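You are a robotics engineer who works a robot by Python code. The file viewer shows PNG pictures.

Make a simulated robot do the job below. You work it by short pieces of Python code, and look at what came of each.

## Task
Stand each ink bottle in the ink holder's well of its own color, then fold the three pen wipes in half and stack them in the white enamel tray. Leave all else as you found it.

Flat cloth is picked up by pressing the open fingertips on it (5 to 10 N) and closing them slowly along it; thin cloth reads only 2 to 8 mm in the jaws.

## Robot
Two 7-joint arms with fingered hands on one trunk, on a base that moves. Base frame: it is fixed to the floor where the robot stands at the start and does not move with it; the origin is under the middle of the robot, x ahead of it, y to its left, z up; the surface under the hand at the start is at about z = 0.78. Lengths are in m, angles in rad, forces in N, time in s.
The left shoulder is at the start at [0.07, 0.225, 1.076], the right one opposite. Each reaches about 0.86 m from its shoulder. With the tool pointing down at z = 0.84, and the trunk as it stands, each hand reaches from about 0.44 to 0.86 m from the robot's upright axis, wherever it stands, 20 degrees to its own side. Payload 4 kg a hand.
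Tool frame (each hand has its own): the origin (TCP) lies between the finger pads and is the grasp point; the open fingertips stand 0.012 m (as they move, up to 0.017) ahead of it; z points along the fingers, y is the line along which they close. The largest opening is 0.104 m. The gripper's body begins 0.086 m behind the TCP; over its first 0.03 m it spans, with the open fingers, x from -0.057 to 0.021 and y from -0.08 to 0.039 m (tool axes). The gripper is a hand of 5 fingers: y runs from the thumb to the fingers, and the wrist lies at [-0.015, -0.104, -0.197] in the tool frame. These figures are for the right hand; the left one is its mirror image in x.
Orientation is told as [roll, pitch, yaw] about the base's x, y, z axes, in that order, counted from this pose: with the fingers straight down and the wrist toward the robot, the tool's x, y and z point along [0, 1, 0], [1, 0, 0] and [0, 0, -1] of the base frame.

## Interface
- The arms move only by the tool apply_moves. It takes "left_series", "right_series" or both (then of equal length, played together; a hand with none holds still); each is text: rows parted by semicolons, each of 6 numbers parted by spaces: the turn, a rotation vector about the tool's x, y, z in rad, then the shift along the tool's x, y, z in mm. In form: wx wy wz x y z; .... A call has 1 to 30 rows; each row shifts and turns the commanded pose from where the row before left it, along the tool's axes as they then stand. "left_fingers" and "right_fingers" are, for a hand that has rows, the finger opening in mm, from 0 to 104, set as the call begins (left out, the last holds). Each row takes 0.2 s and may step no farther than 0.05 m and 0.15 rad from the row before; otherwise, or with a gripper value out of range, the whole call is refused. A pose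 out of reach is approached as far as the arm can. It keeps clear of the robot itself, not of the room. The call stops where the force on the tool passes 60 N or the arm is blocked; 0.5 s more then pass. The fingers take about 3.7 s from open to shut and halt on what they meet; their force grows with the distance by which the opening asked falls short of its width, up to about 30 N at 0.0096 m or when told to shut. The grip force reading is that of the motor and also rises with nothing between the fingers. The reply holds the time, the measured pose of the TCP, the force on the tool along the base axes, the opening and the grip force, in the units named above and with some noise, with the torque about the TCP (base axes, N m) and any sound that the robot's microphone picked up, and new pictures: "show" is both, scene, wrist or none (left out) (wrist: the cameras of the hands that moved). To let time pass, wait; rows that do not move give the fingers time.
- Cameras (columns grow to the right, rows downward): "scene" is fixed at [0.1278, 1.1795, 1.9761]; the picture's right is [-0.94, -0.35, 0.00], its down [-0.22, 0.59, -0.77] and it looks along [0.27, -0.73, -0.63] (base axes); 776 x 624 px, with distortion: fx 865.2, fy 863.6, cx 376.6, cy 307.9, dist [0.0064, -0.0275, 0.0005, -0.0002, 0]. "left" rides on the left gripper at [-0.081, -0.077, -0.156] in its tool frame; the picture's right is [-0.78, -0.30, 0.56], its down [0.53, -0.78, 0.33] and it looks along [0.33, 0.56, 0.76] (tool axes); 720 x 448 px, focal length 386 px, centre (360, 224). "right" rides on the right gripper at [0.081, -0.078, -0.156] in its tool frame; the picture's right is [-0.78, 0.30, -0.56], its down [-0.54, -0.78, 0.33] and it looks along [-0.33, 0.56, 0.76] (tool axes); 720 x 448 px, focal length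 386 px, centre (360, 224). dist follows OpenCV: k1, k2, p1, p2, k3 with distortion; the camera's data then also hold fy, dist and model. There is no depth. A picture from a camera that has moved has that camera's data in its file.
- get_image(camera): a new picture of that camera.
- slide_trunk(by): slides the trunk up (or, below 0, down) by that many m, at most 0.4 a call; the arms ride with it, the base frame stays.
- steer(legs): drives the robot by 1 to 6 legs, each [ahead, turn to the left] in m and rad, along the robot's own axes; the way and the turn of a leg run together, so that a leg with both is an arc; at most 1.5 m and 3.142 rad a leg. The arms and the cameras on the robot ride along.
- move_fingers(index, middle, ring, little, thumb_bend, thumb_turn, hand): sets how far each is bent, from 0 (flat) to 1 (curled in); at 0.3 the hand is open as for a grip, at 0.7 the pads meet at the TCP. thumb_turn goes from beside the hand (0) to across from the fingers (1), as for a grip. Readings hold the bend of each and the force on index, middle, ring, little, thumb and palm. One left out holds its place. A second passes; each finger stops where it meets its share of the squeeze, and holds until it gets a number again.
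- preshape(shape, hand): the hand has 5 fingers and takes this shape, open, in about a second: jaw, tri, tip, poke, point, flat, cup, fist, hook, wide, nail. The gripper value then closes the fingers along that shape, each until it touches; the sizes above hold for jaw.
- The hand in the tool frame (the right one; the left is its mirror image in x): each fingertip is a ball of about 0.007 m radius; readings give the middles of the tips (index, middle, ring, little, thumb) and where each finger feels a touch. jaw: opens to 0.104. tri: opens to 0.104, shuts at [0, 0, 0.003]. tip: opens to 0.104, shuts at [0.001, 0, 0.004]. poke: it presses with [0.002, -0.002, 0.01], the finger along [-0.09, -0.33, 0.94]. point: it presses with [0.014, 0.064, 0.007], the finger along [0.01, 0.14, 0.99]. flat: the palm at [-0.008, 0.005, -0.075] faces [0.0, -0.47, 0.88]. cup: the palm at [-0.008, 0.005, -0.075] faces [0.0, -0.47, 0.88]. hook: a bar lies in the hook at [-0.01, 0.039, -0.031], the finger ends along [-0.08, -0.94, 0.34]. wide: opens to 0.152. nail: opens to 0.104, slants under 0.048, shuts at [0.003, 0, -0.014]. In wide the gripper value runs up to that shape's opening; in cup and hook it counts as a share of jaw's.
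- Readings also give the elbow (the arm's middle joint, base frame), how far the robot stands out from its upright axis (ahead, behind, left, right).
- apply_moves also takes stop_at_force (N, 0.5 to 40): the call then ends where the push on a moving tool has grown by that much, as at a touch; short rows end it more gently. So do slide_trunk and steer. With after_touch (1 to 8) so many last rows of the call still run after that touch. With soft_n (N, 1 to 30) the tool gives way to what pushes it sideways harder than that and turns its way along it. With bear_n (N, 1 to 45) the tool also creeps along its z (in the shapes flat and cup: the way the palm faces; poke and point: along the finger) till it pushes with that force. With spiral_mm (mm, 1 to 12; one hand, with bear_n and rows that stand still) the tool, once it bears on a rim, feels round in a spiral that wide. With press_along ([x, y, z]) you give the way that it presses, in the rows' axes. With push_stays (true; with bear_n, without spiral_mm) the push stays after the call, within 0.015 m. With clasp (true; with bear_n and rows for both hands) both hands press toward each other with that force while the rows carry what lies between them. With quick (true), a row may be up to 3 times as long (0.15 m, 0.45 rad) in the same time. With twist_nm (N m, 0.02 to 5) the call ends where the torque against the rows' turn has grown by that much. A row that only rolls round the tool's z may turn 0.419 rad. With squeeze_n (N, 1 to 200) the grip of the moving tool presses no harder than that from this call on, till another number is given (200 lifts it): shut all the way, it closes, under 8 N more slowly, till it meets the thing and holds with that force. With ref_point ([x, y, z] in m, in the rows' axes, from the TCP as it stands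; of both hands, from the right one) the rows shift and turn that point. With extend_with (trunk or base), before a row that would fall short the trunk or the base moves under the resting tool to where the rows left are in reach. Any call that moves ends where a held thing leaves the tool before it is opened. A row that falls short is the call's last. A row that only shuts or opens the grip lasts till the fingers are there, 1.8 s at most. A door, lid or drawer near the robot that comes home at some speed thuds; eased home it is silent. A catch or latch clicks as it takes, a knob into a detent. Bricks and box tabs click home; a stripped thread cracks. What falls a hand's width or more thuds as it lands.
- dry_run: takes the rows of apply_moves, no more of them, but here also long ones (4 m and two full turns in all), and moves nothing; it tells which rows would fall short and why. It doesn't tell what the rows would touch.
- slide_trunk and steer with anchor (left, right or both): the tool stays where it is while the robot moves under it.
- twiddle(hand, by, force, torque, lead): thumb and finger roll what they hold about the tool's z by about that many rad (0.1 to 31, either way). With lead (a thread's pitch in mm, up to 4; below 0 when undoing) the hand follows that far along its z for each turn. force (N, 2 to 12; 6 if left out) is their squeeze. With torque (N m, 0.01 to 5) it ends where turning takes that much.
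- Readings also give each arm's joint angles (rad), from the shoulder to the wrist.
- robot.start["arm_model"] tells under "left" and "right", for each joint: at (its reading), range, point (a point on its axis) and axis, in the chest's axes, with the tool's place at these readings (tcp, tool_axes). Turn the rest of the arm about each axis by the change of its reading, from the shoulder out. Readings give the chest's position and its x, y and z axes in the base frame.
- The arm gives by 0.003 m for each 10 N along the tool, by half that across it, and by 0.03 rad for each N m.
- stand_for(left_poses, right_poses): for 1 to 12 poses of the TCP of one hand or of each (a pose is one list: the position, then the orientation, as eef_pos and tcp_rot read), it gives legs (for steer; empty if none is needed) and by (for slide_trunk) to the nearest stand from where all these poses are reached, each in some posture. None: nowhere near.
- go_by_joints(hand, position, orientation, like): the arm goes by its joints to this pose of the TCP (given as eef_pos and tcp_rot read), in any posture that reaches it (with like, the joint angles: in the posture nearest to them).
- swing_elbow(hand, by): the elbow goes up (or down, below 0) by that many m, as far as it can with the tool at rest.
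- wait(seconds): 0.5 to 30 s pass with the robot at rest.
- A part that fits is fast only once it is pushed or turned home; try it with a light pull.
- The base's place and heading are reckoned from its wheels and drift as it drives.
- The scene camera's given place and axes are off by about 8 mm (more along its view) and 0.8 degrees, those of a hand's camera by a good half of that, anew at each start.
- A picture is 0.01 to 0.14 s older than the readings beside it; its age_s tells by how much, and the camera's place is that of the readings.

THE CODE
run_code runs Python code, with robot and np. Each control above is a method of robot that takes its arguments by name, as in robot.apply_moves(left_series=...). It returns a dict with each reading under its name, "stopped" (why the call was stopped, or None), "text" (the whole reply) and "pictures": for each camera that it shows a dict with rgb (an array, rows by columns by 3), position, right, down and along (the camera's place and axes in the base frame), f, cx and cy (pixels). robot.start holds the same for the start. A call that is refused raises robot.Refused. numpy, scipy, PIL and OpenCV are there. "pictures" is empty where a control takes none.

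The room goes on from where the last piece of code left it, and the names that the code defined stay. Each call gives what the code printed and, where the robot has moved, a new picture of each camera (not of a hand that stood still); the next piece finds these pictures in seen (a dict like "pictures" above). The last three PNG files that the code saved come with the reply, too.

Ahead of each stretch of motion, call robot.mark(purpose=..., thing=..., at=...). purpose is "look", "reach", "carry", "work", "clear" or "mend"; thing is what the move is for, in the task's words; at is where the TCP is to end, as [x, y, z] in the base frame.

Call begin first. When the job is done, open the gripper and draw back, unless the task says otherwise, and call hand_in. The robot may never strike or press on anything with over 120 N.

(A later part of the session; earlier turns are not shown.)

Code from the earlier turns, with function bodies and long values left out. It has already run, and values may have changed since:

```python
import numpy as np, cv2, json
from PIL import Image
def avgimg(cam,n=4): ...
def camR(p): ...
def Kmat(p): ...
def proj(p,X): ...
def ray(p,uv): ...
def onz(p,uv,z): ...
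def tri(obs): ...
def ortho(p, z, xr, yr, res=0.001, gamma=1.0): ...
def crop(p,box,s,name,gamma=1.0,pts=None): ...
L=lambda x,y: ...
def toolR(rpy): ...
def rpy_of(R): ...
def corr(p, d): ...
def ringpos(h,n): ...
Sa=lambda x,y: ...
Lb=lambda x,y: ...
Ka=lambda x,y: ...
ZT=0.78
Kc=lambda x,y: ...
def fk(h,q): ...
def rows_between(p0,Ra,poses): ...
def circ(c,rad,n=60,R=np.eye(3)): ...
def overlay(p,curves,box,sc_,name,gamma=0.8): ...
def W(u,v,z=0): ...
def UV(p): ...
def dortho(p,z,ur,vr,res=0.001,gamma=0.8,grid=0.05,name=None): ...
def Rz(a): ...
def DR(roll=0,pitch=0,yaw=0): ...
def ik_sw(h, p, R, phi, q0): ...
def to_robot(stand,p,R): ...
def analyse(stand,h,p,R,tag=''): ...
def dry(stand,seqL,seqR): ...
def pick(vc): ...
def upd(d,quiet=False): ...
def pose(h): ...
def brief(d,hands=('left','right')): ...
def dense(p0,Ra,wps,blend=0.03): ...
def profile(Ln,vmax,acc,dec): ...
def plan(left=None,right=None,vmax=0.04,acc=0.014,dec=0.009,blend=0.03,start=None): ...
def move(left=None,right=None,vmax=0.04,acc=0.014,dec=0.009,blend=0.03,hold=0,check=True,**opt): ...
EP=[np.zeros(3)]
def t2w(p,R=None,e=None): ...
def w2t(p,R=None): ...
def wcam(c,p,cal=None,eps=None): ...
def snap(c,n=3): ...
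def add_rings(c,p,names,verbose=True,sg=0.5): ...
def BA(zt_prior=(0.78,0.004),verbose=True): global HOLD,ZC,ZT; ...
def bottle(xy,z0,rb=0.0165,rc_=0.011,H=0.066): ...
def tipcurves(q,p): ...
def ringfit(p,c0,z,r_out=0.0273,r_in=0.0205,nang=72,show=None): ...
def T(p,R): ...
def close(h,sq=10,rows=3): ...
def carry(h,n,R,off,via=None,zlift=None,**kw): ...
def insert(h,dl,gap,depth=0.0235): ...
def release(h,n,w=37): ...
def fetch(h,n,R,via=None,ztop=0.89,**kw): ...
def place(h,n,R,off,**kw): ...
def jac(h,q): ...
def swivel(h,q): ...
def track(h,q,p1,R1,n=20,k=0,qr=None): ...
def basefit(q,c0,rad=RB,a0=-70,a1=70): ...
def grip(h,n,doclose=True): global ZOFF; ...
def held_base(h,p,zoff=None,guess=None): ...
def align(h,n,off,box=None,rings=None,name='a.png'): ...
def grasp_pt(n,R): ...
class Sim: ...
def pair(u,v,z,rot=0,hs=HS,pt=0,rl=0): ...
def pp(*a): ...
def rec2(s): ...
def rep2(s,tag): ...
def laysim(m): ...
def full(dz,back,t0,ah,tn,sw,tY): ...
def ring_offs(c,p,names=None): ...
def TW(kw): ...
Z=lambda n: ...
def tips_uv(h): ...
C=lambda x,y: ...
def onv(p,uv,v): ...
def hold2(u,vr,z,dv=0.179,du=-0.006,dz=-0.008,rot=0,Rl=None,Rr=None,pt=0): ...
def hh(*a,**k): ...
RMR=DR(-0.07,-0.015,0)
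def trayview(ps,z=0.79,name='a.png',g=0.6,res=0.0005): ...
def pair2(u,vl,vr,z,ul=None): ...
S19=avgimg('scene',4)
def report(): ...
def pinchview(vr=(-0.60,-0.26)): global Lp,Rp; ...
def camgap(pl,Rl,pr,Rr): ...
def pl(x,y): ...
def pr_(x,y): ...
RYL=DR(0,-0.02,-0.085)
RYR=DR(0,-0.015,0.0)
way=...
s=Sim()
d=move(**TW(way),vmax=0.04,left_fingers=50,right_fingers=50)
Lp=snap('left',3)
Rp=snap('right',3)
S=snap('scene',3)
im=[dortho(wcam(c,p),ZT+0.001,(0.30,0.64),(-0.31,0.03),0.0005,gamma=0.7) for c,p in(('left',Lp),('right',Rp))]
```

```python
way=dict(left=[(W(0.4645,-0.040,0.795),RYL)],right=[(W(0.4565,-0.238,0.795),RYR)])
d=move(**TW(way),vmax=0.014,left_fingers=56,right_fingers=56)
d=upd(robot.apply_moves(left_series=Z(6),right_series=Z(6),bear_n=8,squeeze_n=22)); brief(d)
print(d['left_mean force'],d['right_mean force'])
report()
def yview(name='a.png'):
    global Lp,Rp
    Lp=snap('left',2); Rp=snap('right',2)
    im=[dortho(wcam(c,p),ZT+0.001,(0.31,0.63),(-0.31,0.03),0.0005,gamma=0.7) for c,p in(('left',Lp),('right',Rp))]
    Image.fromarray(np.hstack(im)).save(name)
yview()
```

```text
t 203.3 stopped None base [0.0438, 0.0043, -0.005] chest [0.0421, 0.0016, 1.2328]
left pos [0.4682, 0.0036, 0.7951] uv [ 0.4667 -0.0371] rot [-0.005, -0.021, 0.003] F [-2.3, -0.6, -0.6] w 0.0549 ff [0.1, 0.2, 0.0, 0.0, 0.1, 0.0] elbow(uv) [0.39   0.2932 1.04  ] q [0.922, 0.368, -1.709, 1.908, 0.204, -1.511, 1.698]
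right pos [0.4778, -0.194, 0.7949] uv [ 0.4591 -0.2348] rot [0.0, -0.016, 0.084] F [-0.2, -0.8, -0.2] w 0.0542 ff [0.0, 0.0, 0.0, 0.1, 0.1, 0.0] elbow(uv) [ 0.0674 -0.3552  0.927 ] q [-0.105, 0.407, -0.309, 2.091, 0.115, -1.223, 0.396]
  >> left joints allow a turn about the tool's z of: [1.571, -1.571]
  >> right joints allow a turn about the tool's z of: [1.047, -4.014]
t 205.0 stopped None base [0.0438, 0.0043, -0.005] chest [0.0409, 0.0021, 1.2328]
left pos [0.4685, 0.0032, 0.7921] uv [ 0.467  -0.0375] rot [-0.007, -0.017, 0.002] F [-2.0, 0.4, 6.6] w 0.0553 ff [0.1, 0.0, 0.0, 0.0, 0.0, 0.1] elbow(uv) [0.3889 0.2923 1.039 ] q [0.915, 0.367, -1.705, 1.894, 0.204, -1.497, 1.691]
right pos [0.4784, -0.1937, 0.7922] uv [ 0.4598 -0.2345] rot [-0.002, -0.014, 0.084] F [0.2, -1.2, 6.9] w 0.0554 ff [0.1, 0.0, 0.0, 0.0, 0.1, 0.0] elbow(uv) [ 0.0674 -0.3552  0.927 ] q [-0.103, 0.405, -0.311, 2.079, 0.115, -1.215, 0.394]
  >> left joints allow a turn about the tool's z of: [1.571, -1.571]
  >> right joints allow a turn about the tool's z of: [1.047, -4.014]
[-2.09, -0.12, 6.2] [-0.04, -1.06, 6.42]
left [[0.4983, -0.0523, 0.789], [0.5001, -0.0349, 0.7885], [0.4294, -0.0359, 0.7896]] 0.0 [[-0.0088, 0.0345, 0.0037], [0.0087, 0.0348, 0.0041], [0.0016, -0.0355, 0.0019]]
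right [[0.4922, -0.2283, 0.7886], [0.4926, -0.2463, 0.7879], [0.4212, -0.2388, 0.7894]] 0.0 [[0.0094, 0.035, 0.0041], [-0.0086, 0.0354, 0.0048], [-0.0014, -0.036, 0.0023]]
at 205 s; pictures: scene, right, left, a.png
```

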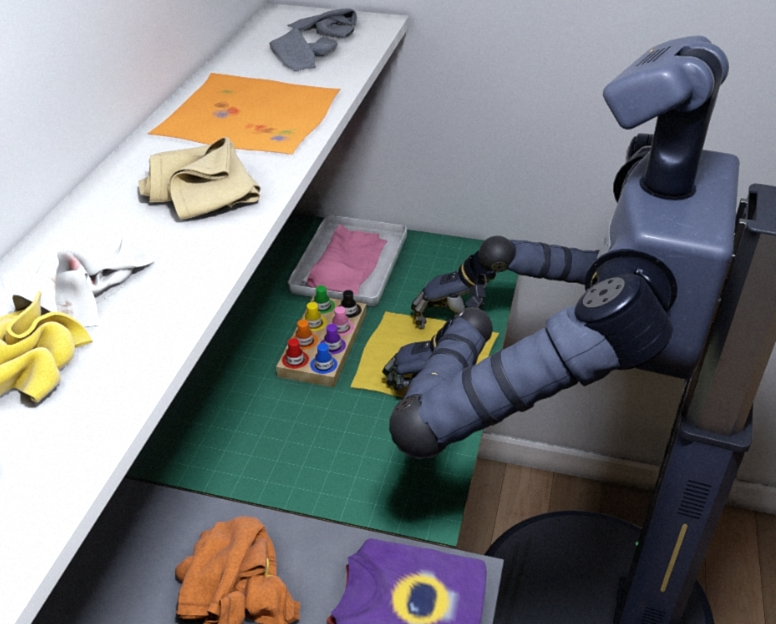

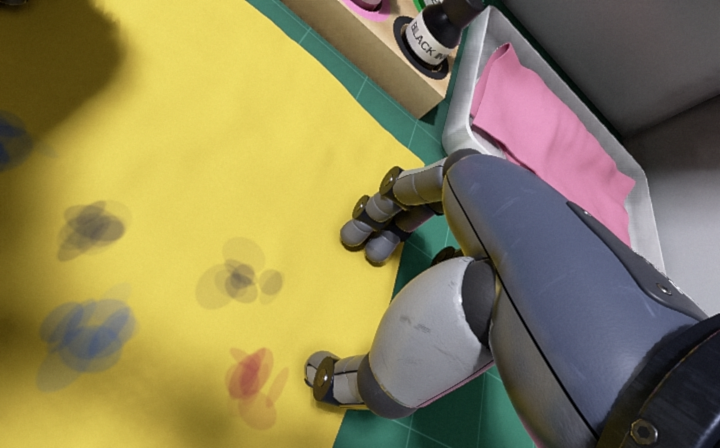

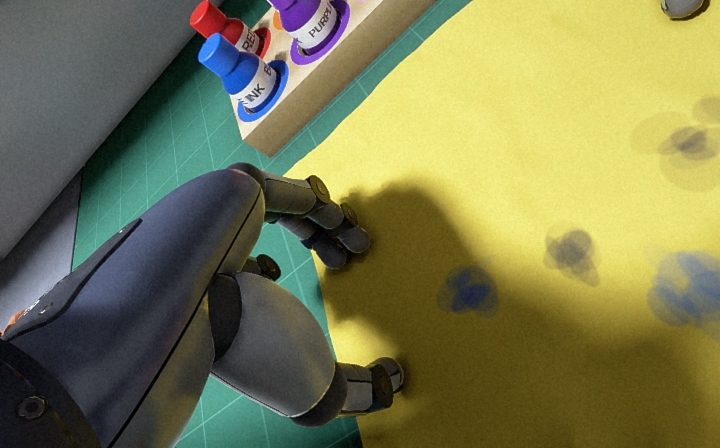

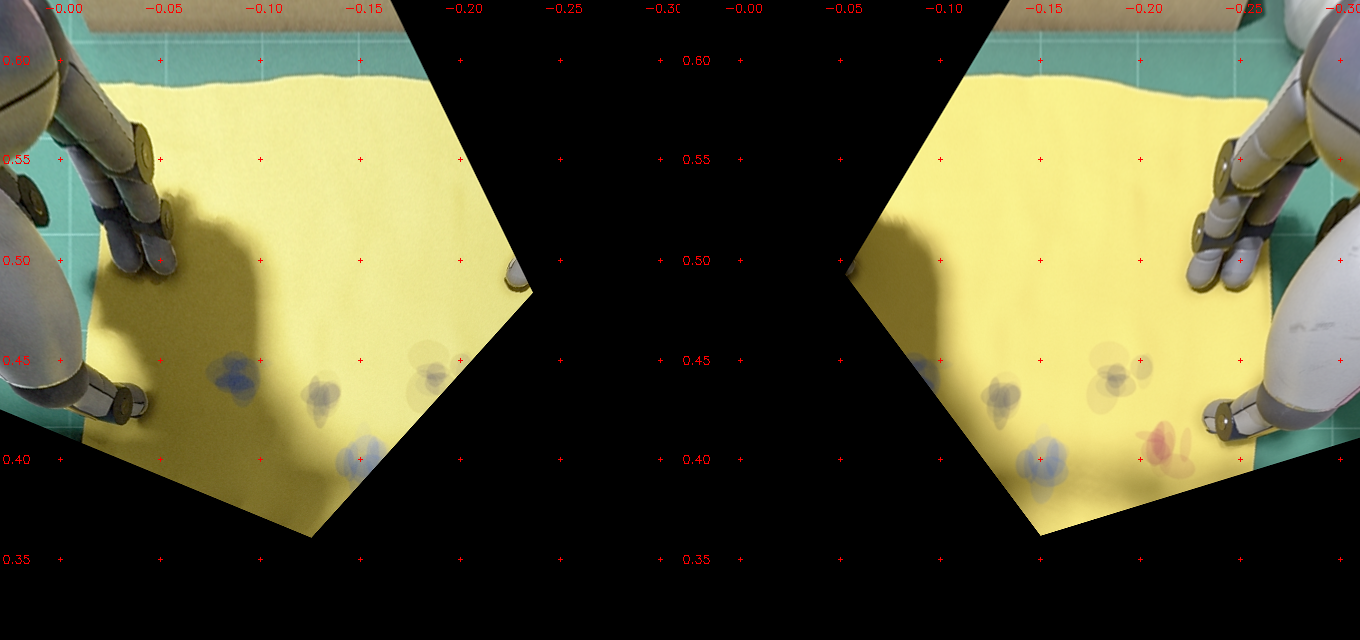

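```python
robot.mark(purpose='work',thing='yellow pen wipe',at=list(map(float,T(W(0.4565,-0.238,0.792),RYR)[0])))
Ly0,Ry0=Lp,Rp
d=upd(robot.apply_moves(left_series=Z(3),right_series=Z(3),left_fingers=16,right_fingers=16,bear_n=8,squeeze_n=22)); brief(d)
report(); yview()
crop(Lp,(240,150,520,448),3.2,'b.png',0.55); crop(Rp,(200,150,480,448),3.2,'c.png',0.7)
```

```text
t 206.7 stopped None base [0.0439, 0.0043, -0.005] chest [0.041, 0.0024, 1.2331]
left pos [0.47, 0.004, 0.7905] uv [ 0.4686 -0.0369] rot [-0.009, -0.03, 0.007] F [0.3, 3.4, 9.9] w 0.0092 ff [0.0, 0.0, 0.0, 0.0, 0.1, 0.0] elbow(uv) [0.3869 0.2925 1.037 ] q [0.909, 0.367, -1.709, 1.89, 0.185, -1.497, 1.7]
right pos [0.4795, -0.1939, 0.7909] uv [ 0.4608 -0.2348] rot [-0.002, -0.024, 0.082] F [1.2, -1.7, 8.2] w 0.0102 ff [0.0, 0.1, 0.0, 0.0, 0.1, 0.0] elbow(uv) [ 0.0664 -0.3551  0.927 ] q [-0.108, 0.403, -0.311, 2.073, 0.106, -1.197, 0.396]
  >> left joints allow a turn about the tool's z of: [1.571, -1.571]
  >> right joints allow a turn about the tool's z of: [1.047, -4.014]
left [[0.471, -0.0487, 0.7894], [0.4704, -0.0311, 0.7894], [0.4588, -0.0406, 0.7903]] 5.5 [[-0.0084, 0.0055, 0.0013], [0.0091, 0.0034, 0.0011], [-0.0013, -0.0073, 0.0]]
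right [[0.4658, -0.2301, 0.7879], [0.4646, -0.2478, 0.7896], [0.4522, -0.2361, 0.7921]] 5.3 [[0.0078, 0.0075, 0.0032], [-0.0099, 0.0064, 0.0015], [0.0017, -0.006, -0.0013]]
at 207 s; pictures: scene, right, left, a.png, b.png, c.png
```

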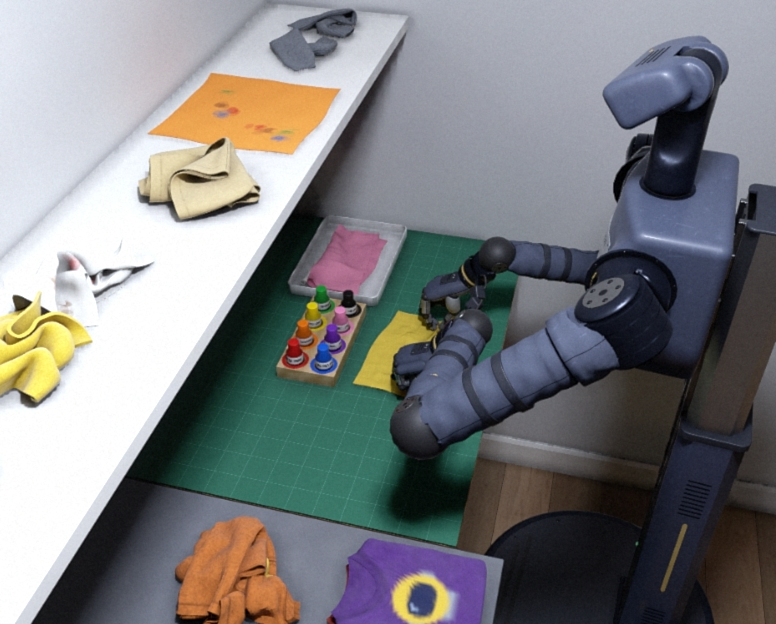

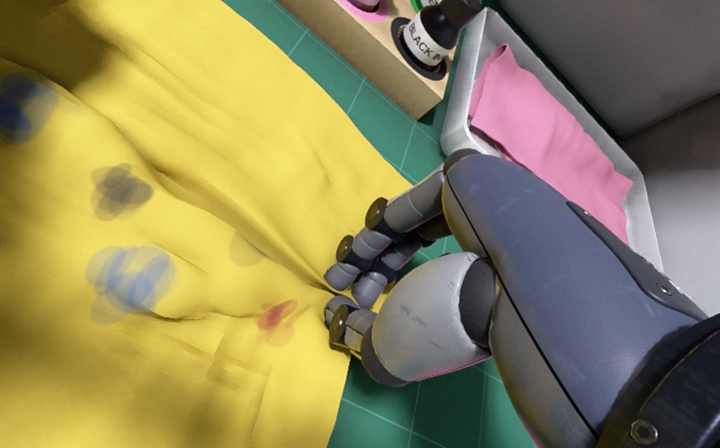

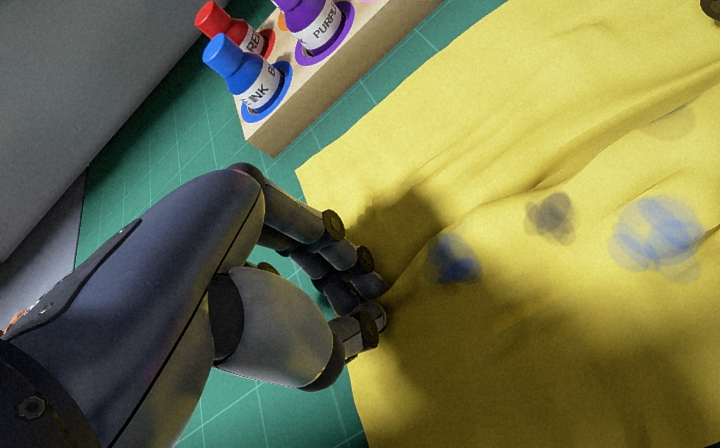

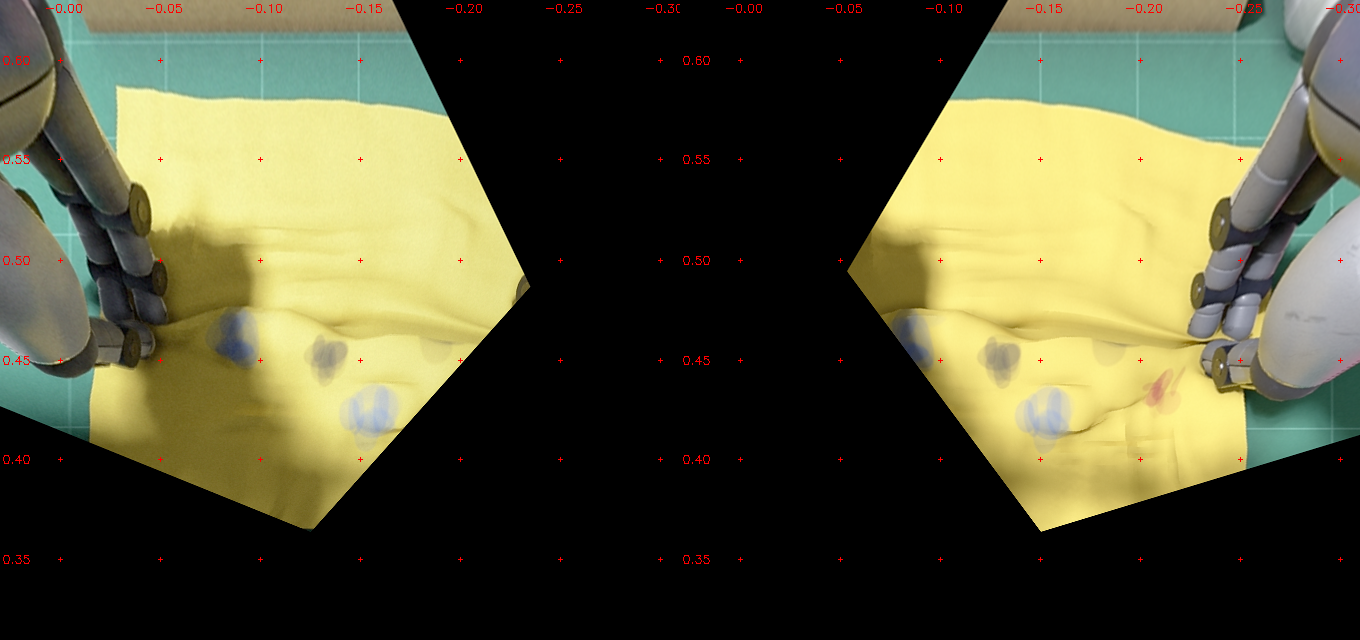

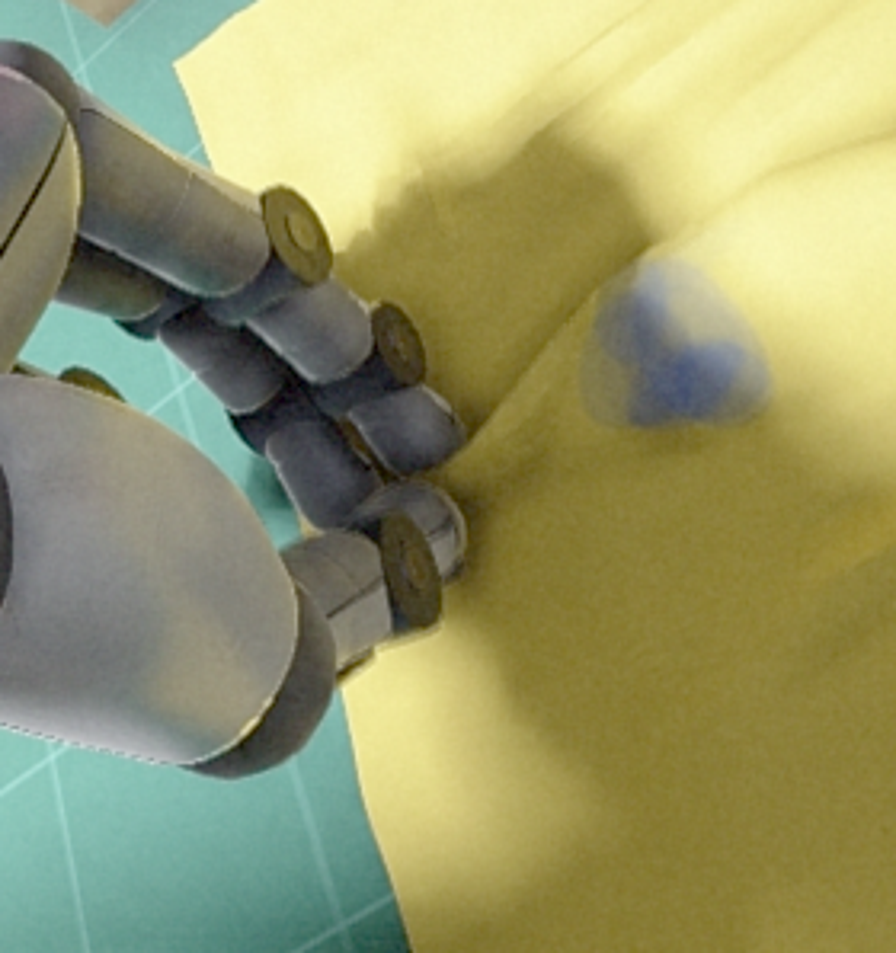

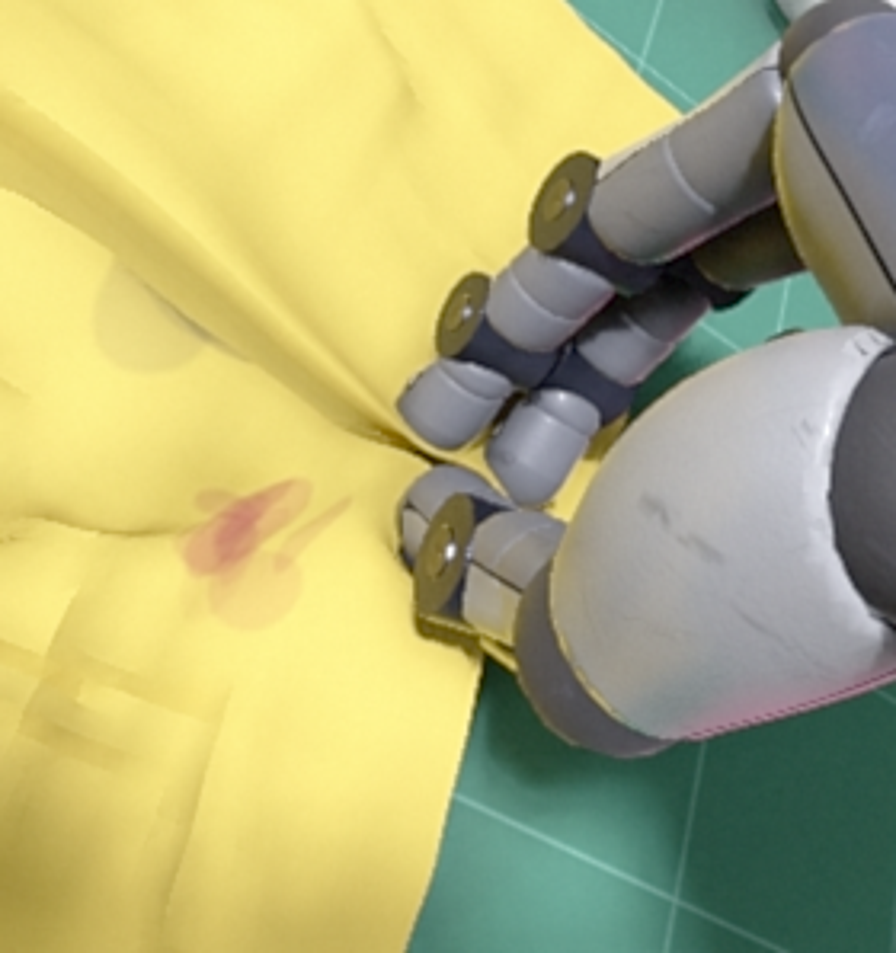

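```python
Lp=snap('left',4); Rp=snap('right',4); S=snap('scene',4)
crop(Lp,(290,220,470,380),6,'b.png',0.45); crop(Rp,(260,230,420,390),6,'c.png',1.1)
crop(S,(340,290,520,410),7,'a.png',0.8)
ql,qr=wcam('left',Lp),wcam('right',Rp)
for n,a,b in [('grey',(549,215),(121,189)),('blue2',(660,236),(130,278)),('blue1',(453,260),(17,110)),('lightgrey',(664,124),(247,251))]:
    X,e=tri([(ql,np.array(a,float)),(qr,np.array(b,float))]); print(n,UV(X),e)
```

```text
grey [ 0.4456 -0.1321  0.7961] [array([1.3, 1.5]), array([ 1.2, -1.7])]
blue2 [ 0.4178 -0.1525  0.7985] [array([0.7, 0.7]), array([ 0.5, -0.7])]
blue1 [ 0.4534 -0.0913  0.7939] [array([1.9, 2.5]), array([ 2.4, -3.1])]
lightgrey [ 0.4524 -0.1836  0.7901] [array([1.9, 1.8]), array([ 1.1, -1.8])]
at 207 s; pictures: b.png, c.png, a.png
```

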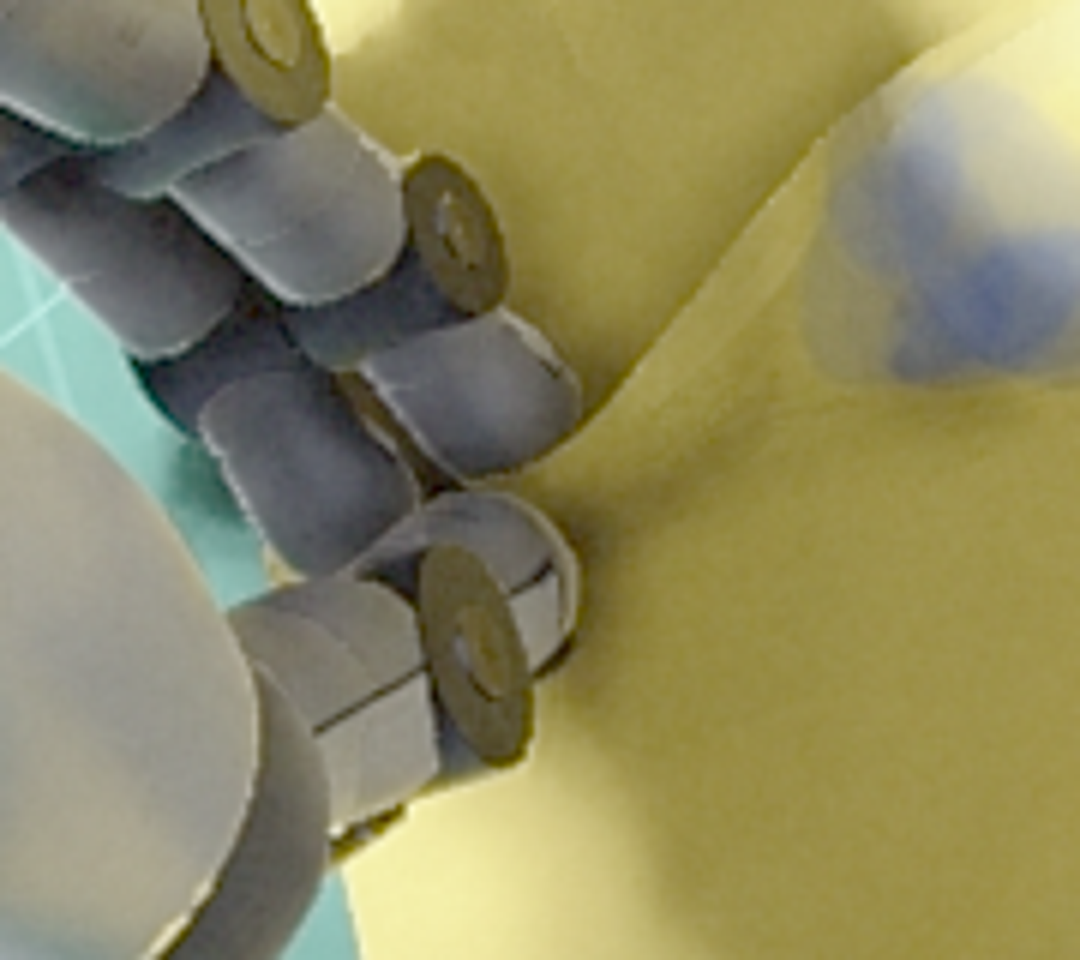

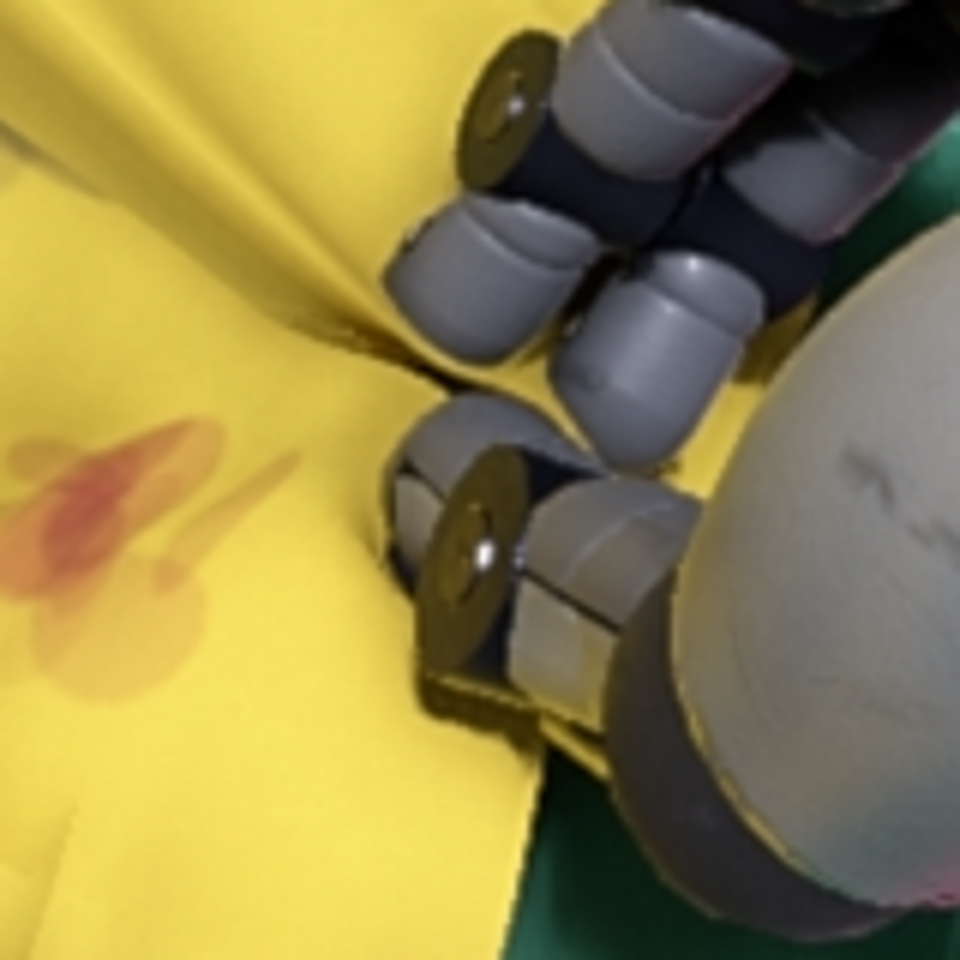

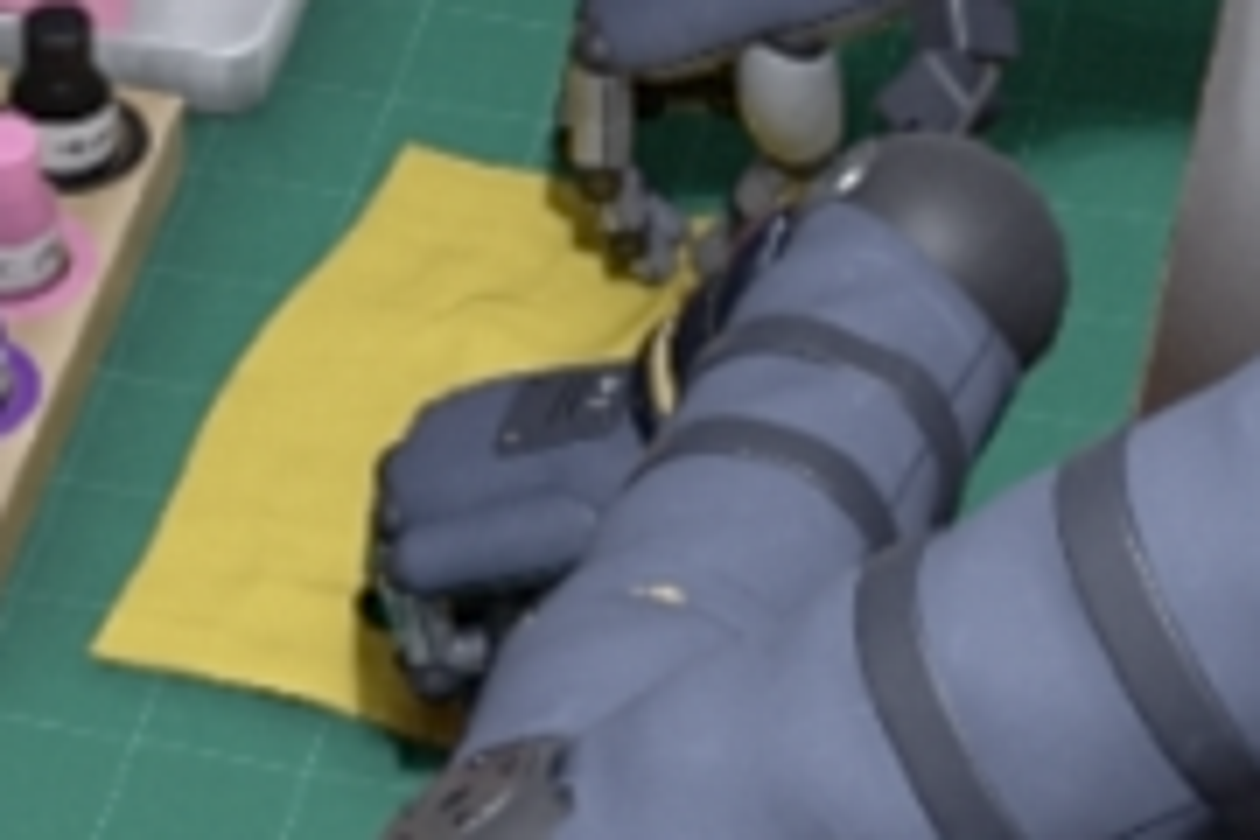

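```python
d=upd(robot.apply_moves(left_series=Z(3),right_series=Z(3),left_fingers=0,right_fingers=0,bear_n=6,squeeze_n=16)); brief(d); report()
way=dict(left=[(W(0.4655,-0.041,0.811),RYL)],right=[(W(0.458,-0.237,0.811),RYR)])
d=move(**TW(way),vmax=0.006,acc=0.004,dec=0.004)
report(); yview()
crop(Lp,(240,150,520,448),3.2,'b.png',0.5); crop(Rp,(200,150,480,448),3.2,'c.png',1.0)
```

```text
t 208.6 stopped None base [0.0438, 0.0043, -0.005] chest [0.0416, 0.0021, 1.2328]
left pos [0.4703, 0.0039, 0.7919] uv [ 0.4689 -0.037 ] rot [-0.009, -0.026, 0.005] F [0.3, -0.8, 4.6] w 0.0003 ff [0.1, 0.1, 0.1, 0.0, 0.0, 0.1] elbow(uv) [0.388  0.2934 1.038 ] q [0.911, 0.37, -1.705, 1.895, 0.19, -1.499, 1.696]
right pos [0.48, -0.1935, 0.7922] uv [ 0.4614 -0.2345] rot [0.0, -0.023, 0.08] F [2.5, 0.4, 6.4] w 0.0032 ff [0.0, 0.0, 0.1, 0.1, 0.0, 0.1] elbow(uv) [ 0.0665 -0.3541  0.927 ] q [-0.106, 0.403, -0.309, 2.079, 0.11, -1.204, 0.396]
  >> left joints allow a turn about the tool's z of: [1.571, -1.571]
  >> right joints allow a turn about the tool's z of: [1.047, -4.014]
left [[0.4696, -0.0496, 0.7882], [0.4675, -0.0297, 0.7903], [0.4578, -0.0413, 0.79]] 16.0 [[-0.0093, 0.0038, 0.0039], [0.0103, 0.0001, 0.0015], [-0.002, -0.0086, 0.0017]]
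right [[0.4636, -0.2299, 0.7883], [0.4624, -0.2463, 0.7906], [0.4515, -0.237, 0.7905]] 16.1 [[0.0076, 0.0047, 0.004], [-0.0088, 0.0037, 0.0017], [0.0004, -0.0073, 0.0015]]
t 210.1 stopped None base [0.0438, 0.0043, -0.005] chest [0.0422, 0.0017, 1.2328]
left pos [0.4676, 0.0028, 0.8079] uv [ 0.4661 -0.0378] rot [0.002, -0.019, 0.004] F [-0.7, 0.6, -1.1] w 0.0 ff [0.0, 0.0, 0.0, 0.1, 0.1, 0.1] elbow(uv) [0.3909 0.2921 1.042 ] q [0.927, 0.367, -1.682, 1.934, 0.222, -1.548, 1.676]
right pos [0.4783, -0.1939, 0.8079] uv [ 0.4596 -0.2347] rot [-0.002, -0.014, 0.089] F [0.4, 0.3, -0.1] w 0.0 ff [0.0, 0.0, 0.1, 0.0, 0.0, 0.0] elbow(uv) [ 0.0712 -0.3575  0.9279] q [-0.089, 0.414, -0.304, 2.122, 0.133, -1.265, 0.391]
  >> left joints allow a turn about the tool's z of: [1.396, -1.396]
  >> right joints allow a turn about the tool's z of: [1.222, -4.014]
left [[0.4661, -0.0516, 0.8046], [0.4644, -0.0312, 0.8075], [0.455, -0.0421, 0.806]] 16.1 [[-0.0105, 0.0032, 0.0033], [0.0097, -0.0001, 0.0004], [-0.002, -0.0086, 0.0017]]
right [[0.4609, -0.2297, 0.8034], [0.4571, -0.2475, 0.8066], [0.4491, -0.2374, 0.8053]] 15.9 [[0.008, 0.0038, 0.0045], [-0.0098, 0.0001, 0.0013], [0.0003, -0.008, 0.0025]]
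at 210 s; pictures: scene, right, left, a.png, b.png, c.png
```

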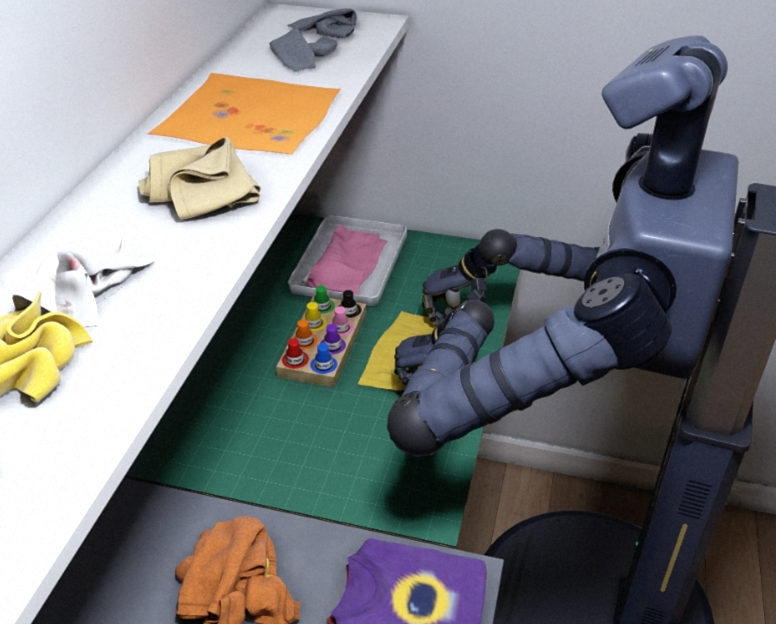

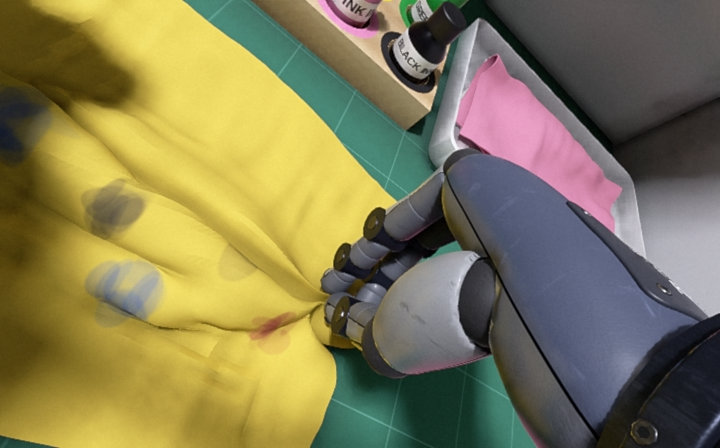

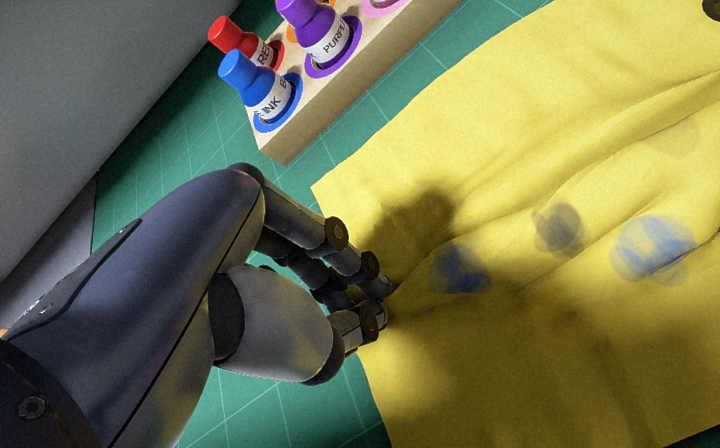

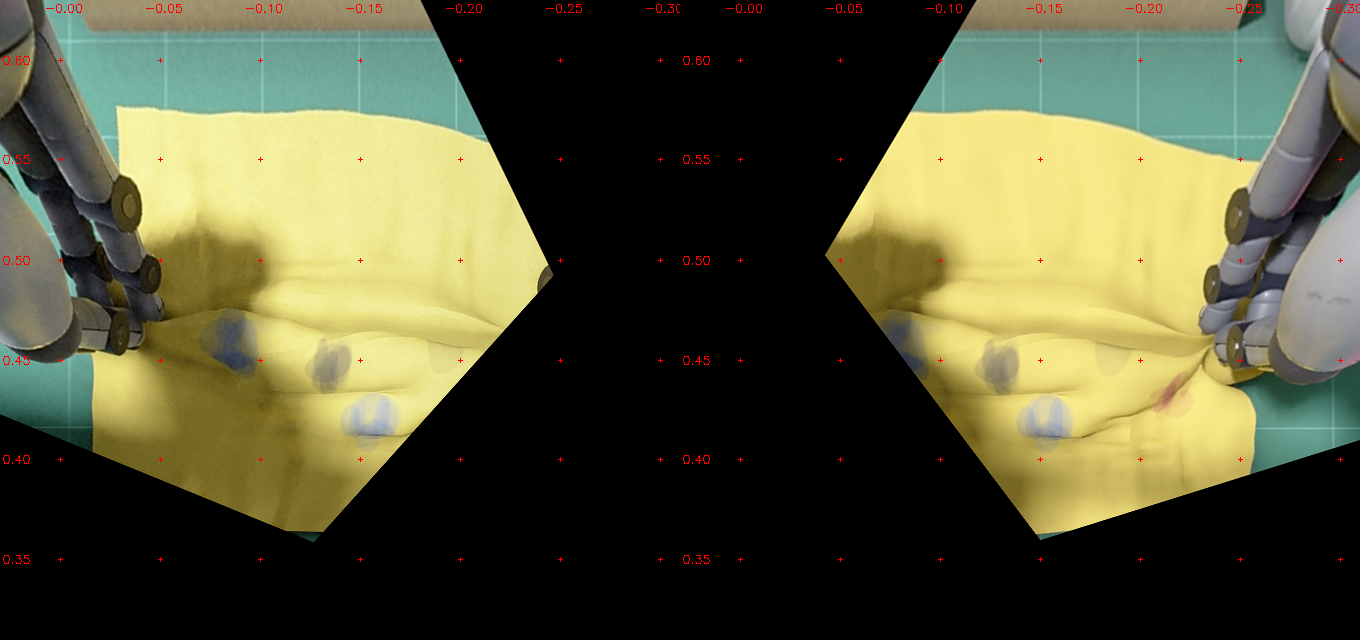

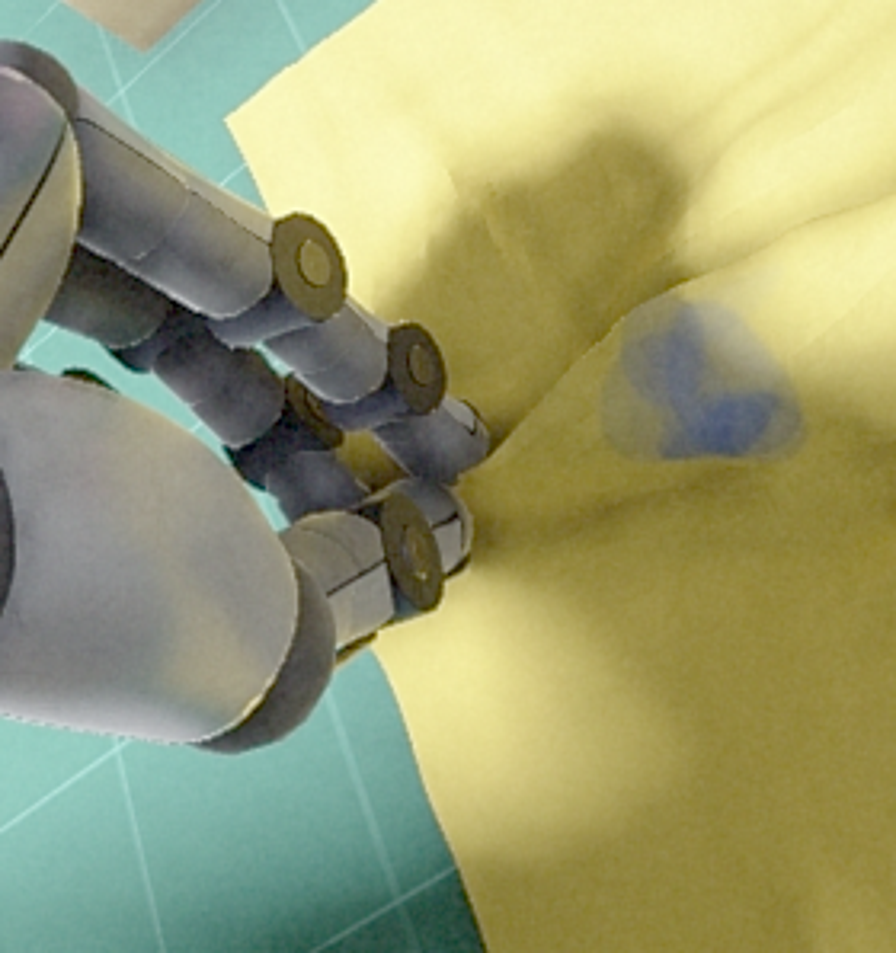

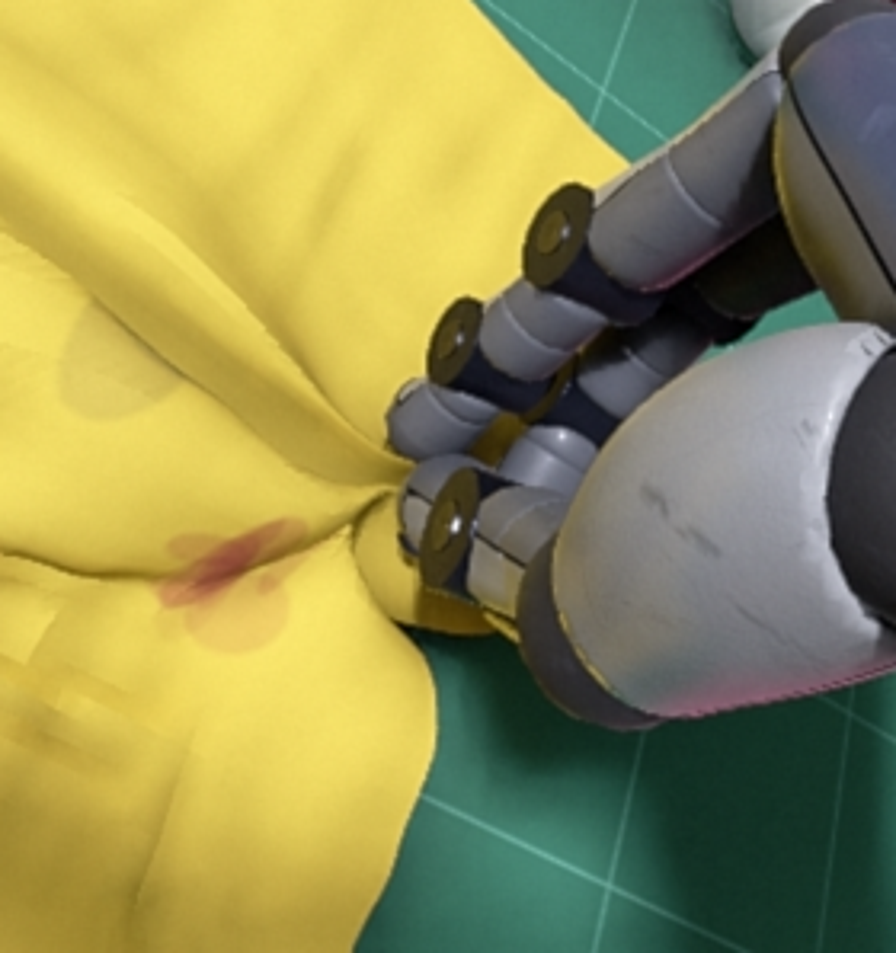

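```python
way=dict(left=[(W(0.4645,-0.041,0.845),RYL)],right=[(W(0.458,-0.237,0.845),RYR)])
d=move(**TW(way),vmax=0.008,acc=0.004,dec=0.005)
report(); yview()
crop(Lp,(200,0,720,448),2.2,'b.png',0.6); crop(Rp,(0,0,520,448),2.2,'c.png',0.9)
```

```text
t 211.7 stopped None base [0.0438, 0.0043, -0.005] chest [0.0423, 0.0017, 1.2327]
left pos [0.4683, 0.0024, 0.8446] uv [ 0.4667 -0.0383] rot [0.002, -0.019, 0.004] F [-2.8, -1.7, -0.6] w 0.0 ff [0.0, 0.1, 0.0, 0.0, 0.1, 0.0] elbow(uv) [0.401  0.2933 1.056 ] q [0.979, 0.372, -1.642, 2.011, 0.29, -1.623, 1.658]
right pos [0.479, -0.1932, 0.8445] uv [ 0.4604 -0.2341] rot [0.004, -0.004, 0.089] F [-0.4, 1.1, 0.1] w 0.0 ff [0.0, 0.0, 0.0, 0.0, 0.1, 0.1] elbow(uv) [ 0.088 -0.361  0.928] q [-0.035, 0.417, -0.286, 2.201, 0.178, -1.4, 0.389]
  >> left joints allow a turn about the tool's z of: [1.396, -1.396]
  >> right joints allow a turn about the tool's z of: [1.396, -4.189]
left [[0.4667, -0.052, 0.8413], [0.4651, -0.0316, 0.8442], [0.4557, -0.0426, 0.8427]] 16.0 [[-0.0105, 0.0032, 0.0033], [0.0097, -0.0001, 0.0004], [-0.002, -0.0086, 0.0017]]
right [[0.4616, -0.2291, 0.84], [0.4579, -0.2469, 0.8432], [0.4498, -0.2368, 0.842]] 15.8 [[0.008, 0.0038, 0.0045], [-0.0098, 0.0001, 0.0013], [0.0003, -0.008, 0.0025]]
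at 212 s; pictures: scene, right, left, a.png, b.png, c.png
```

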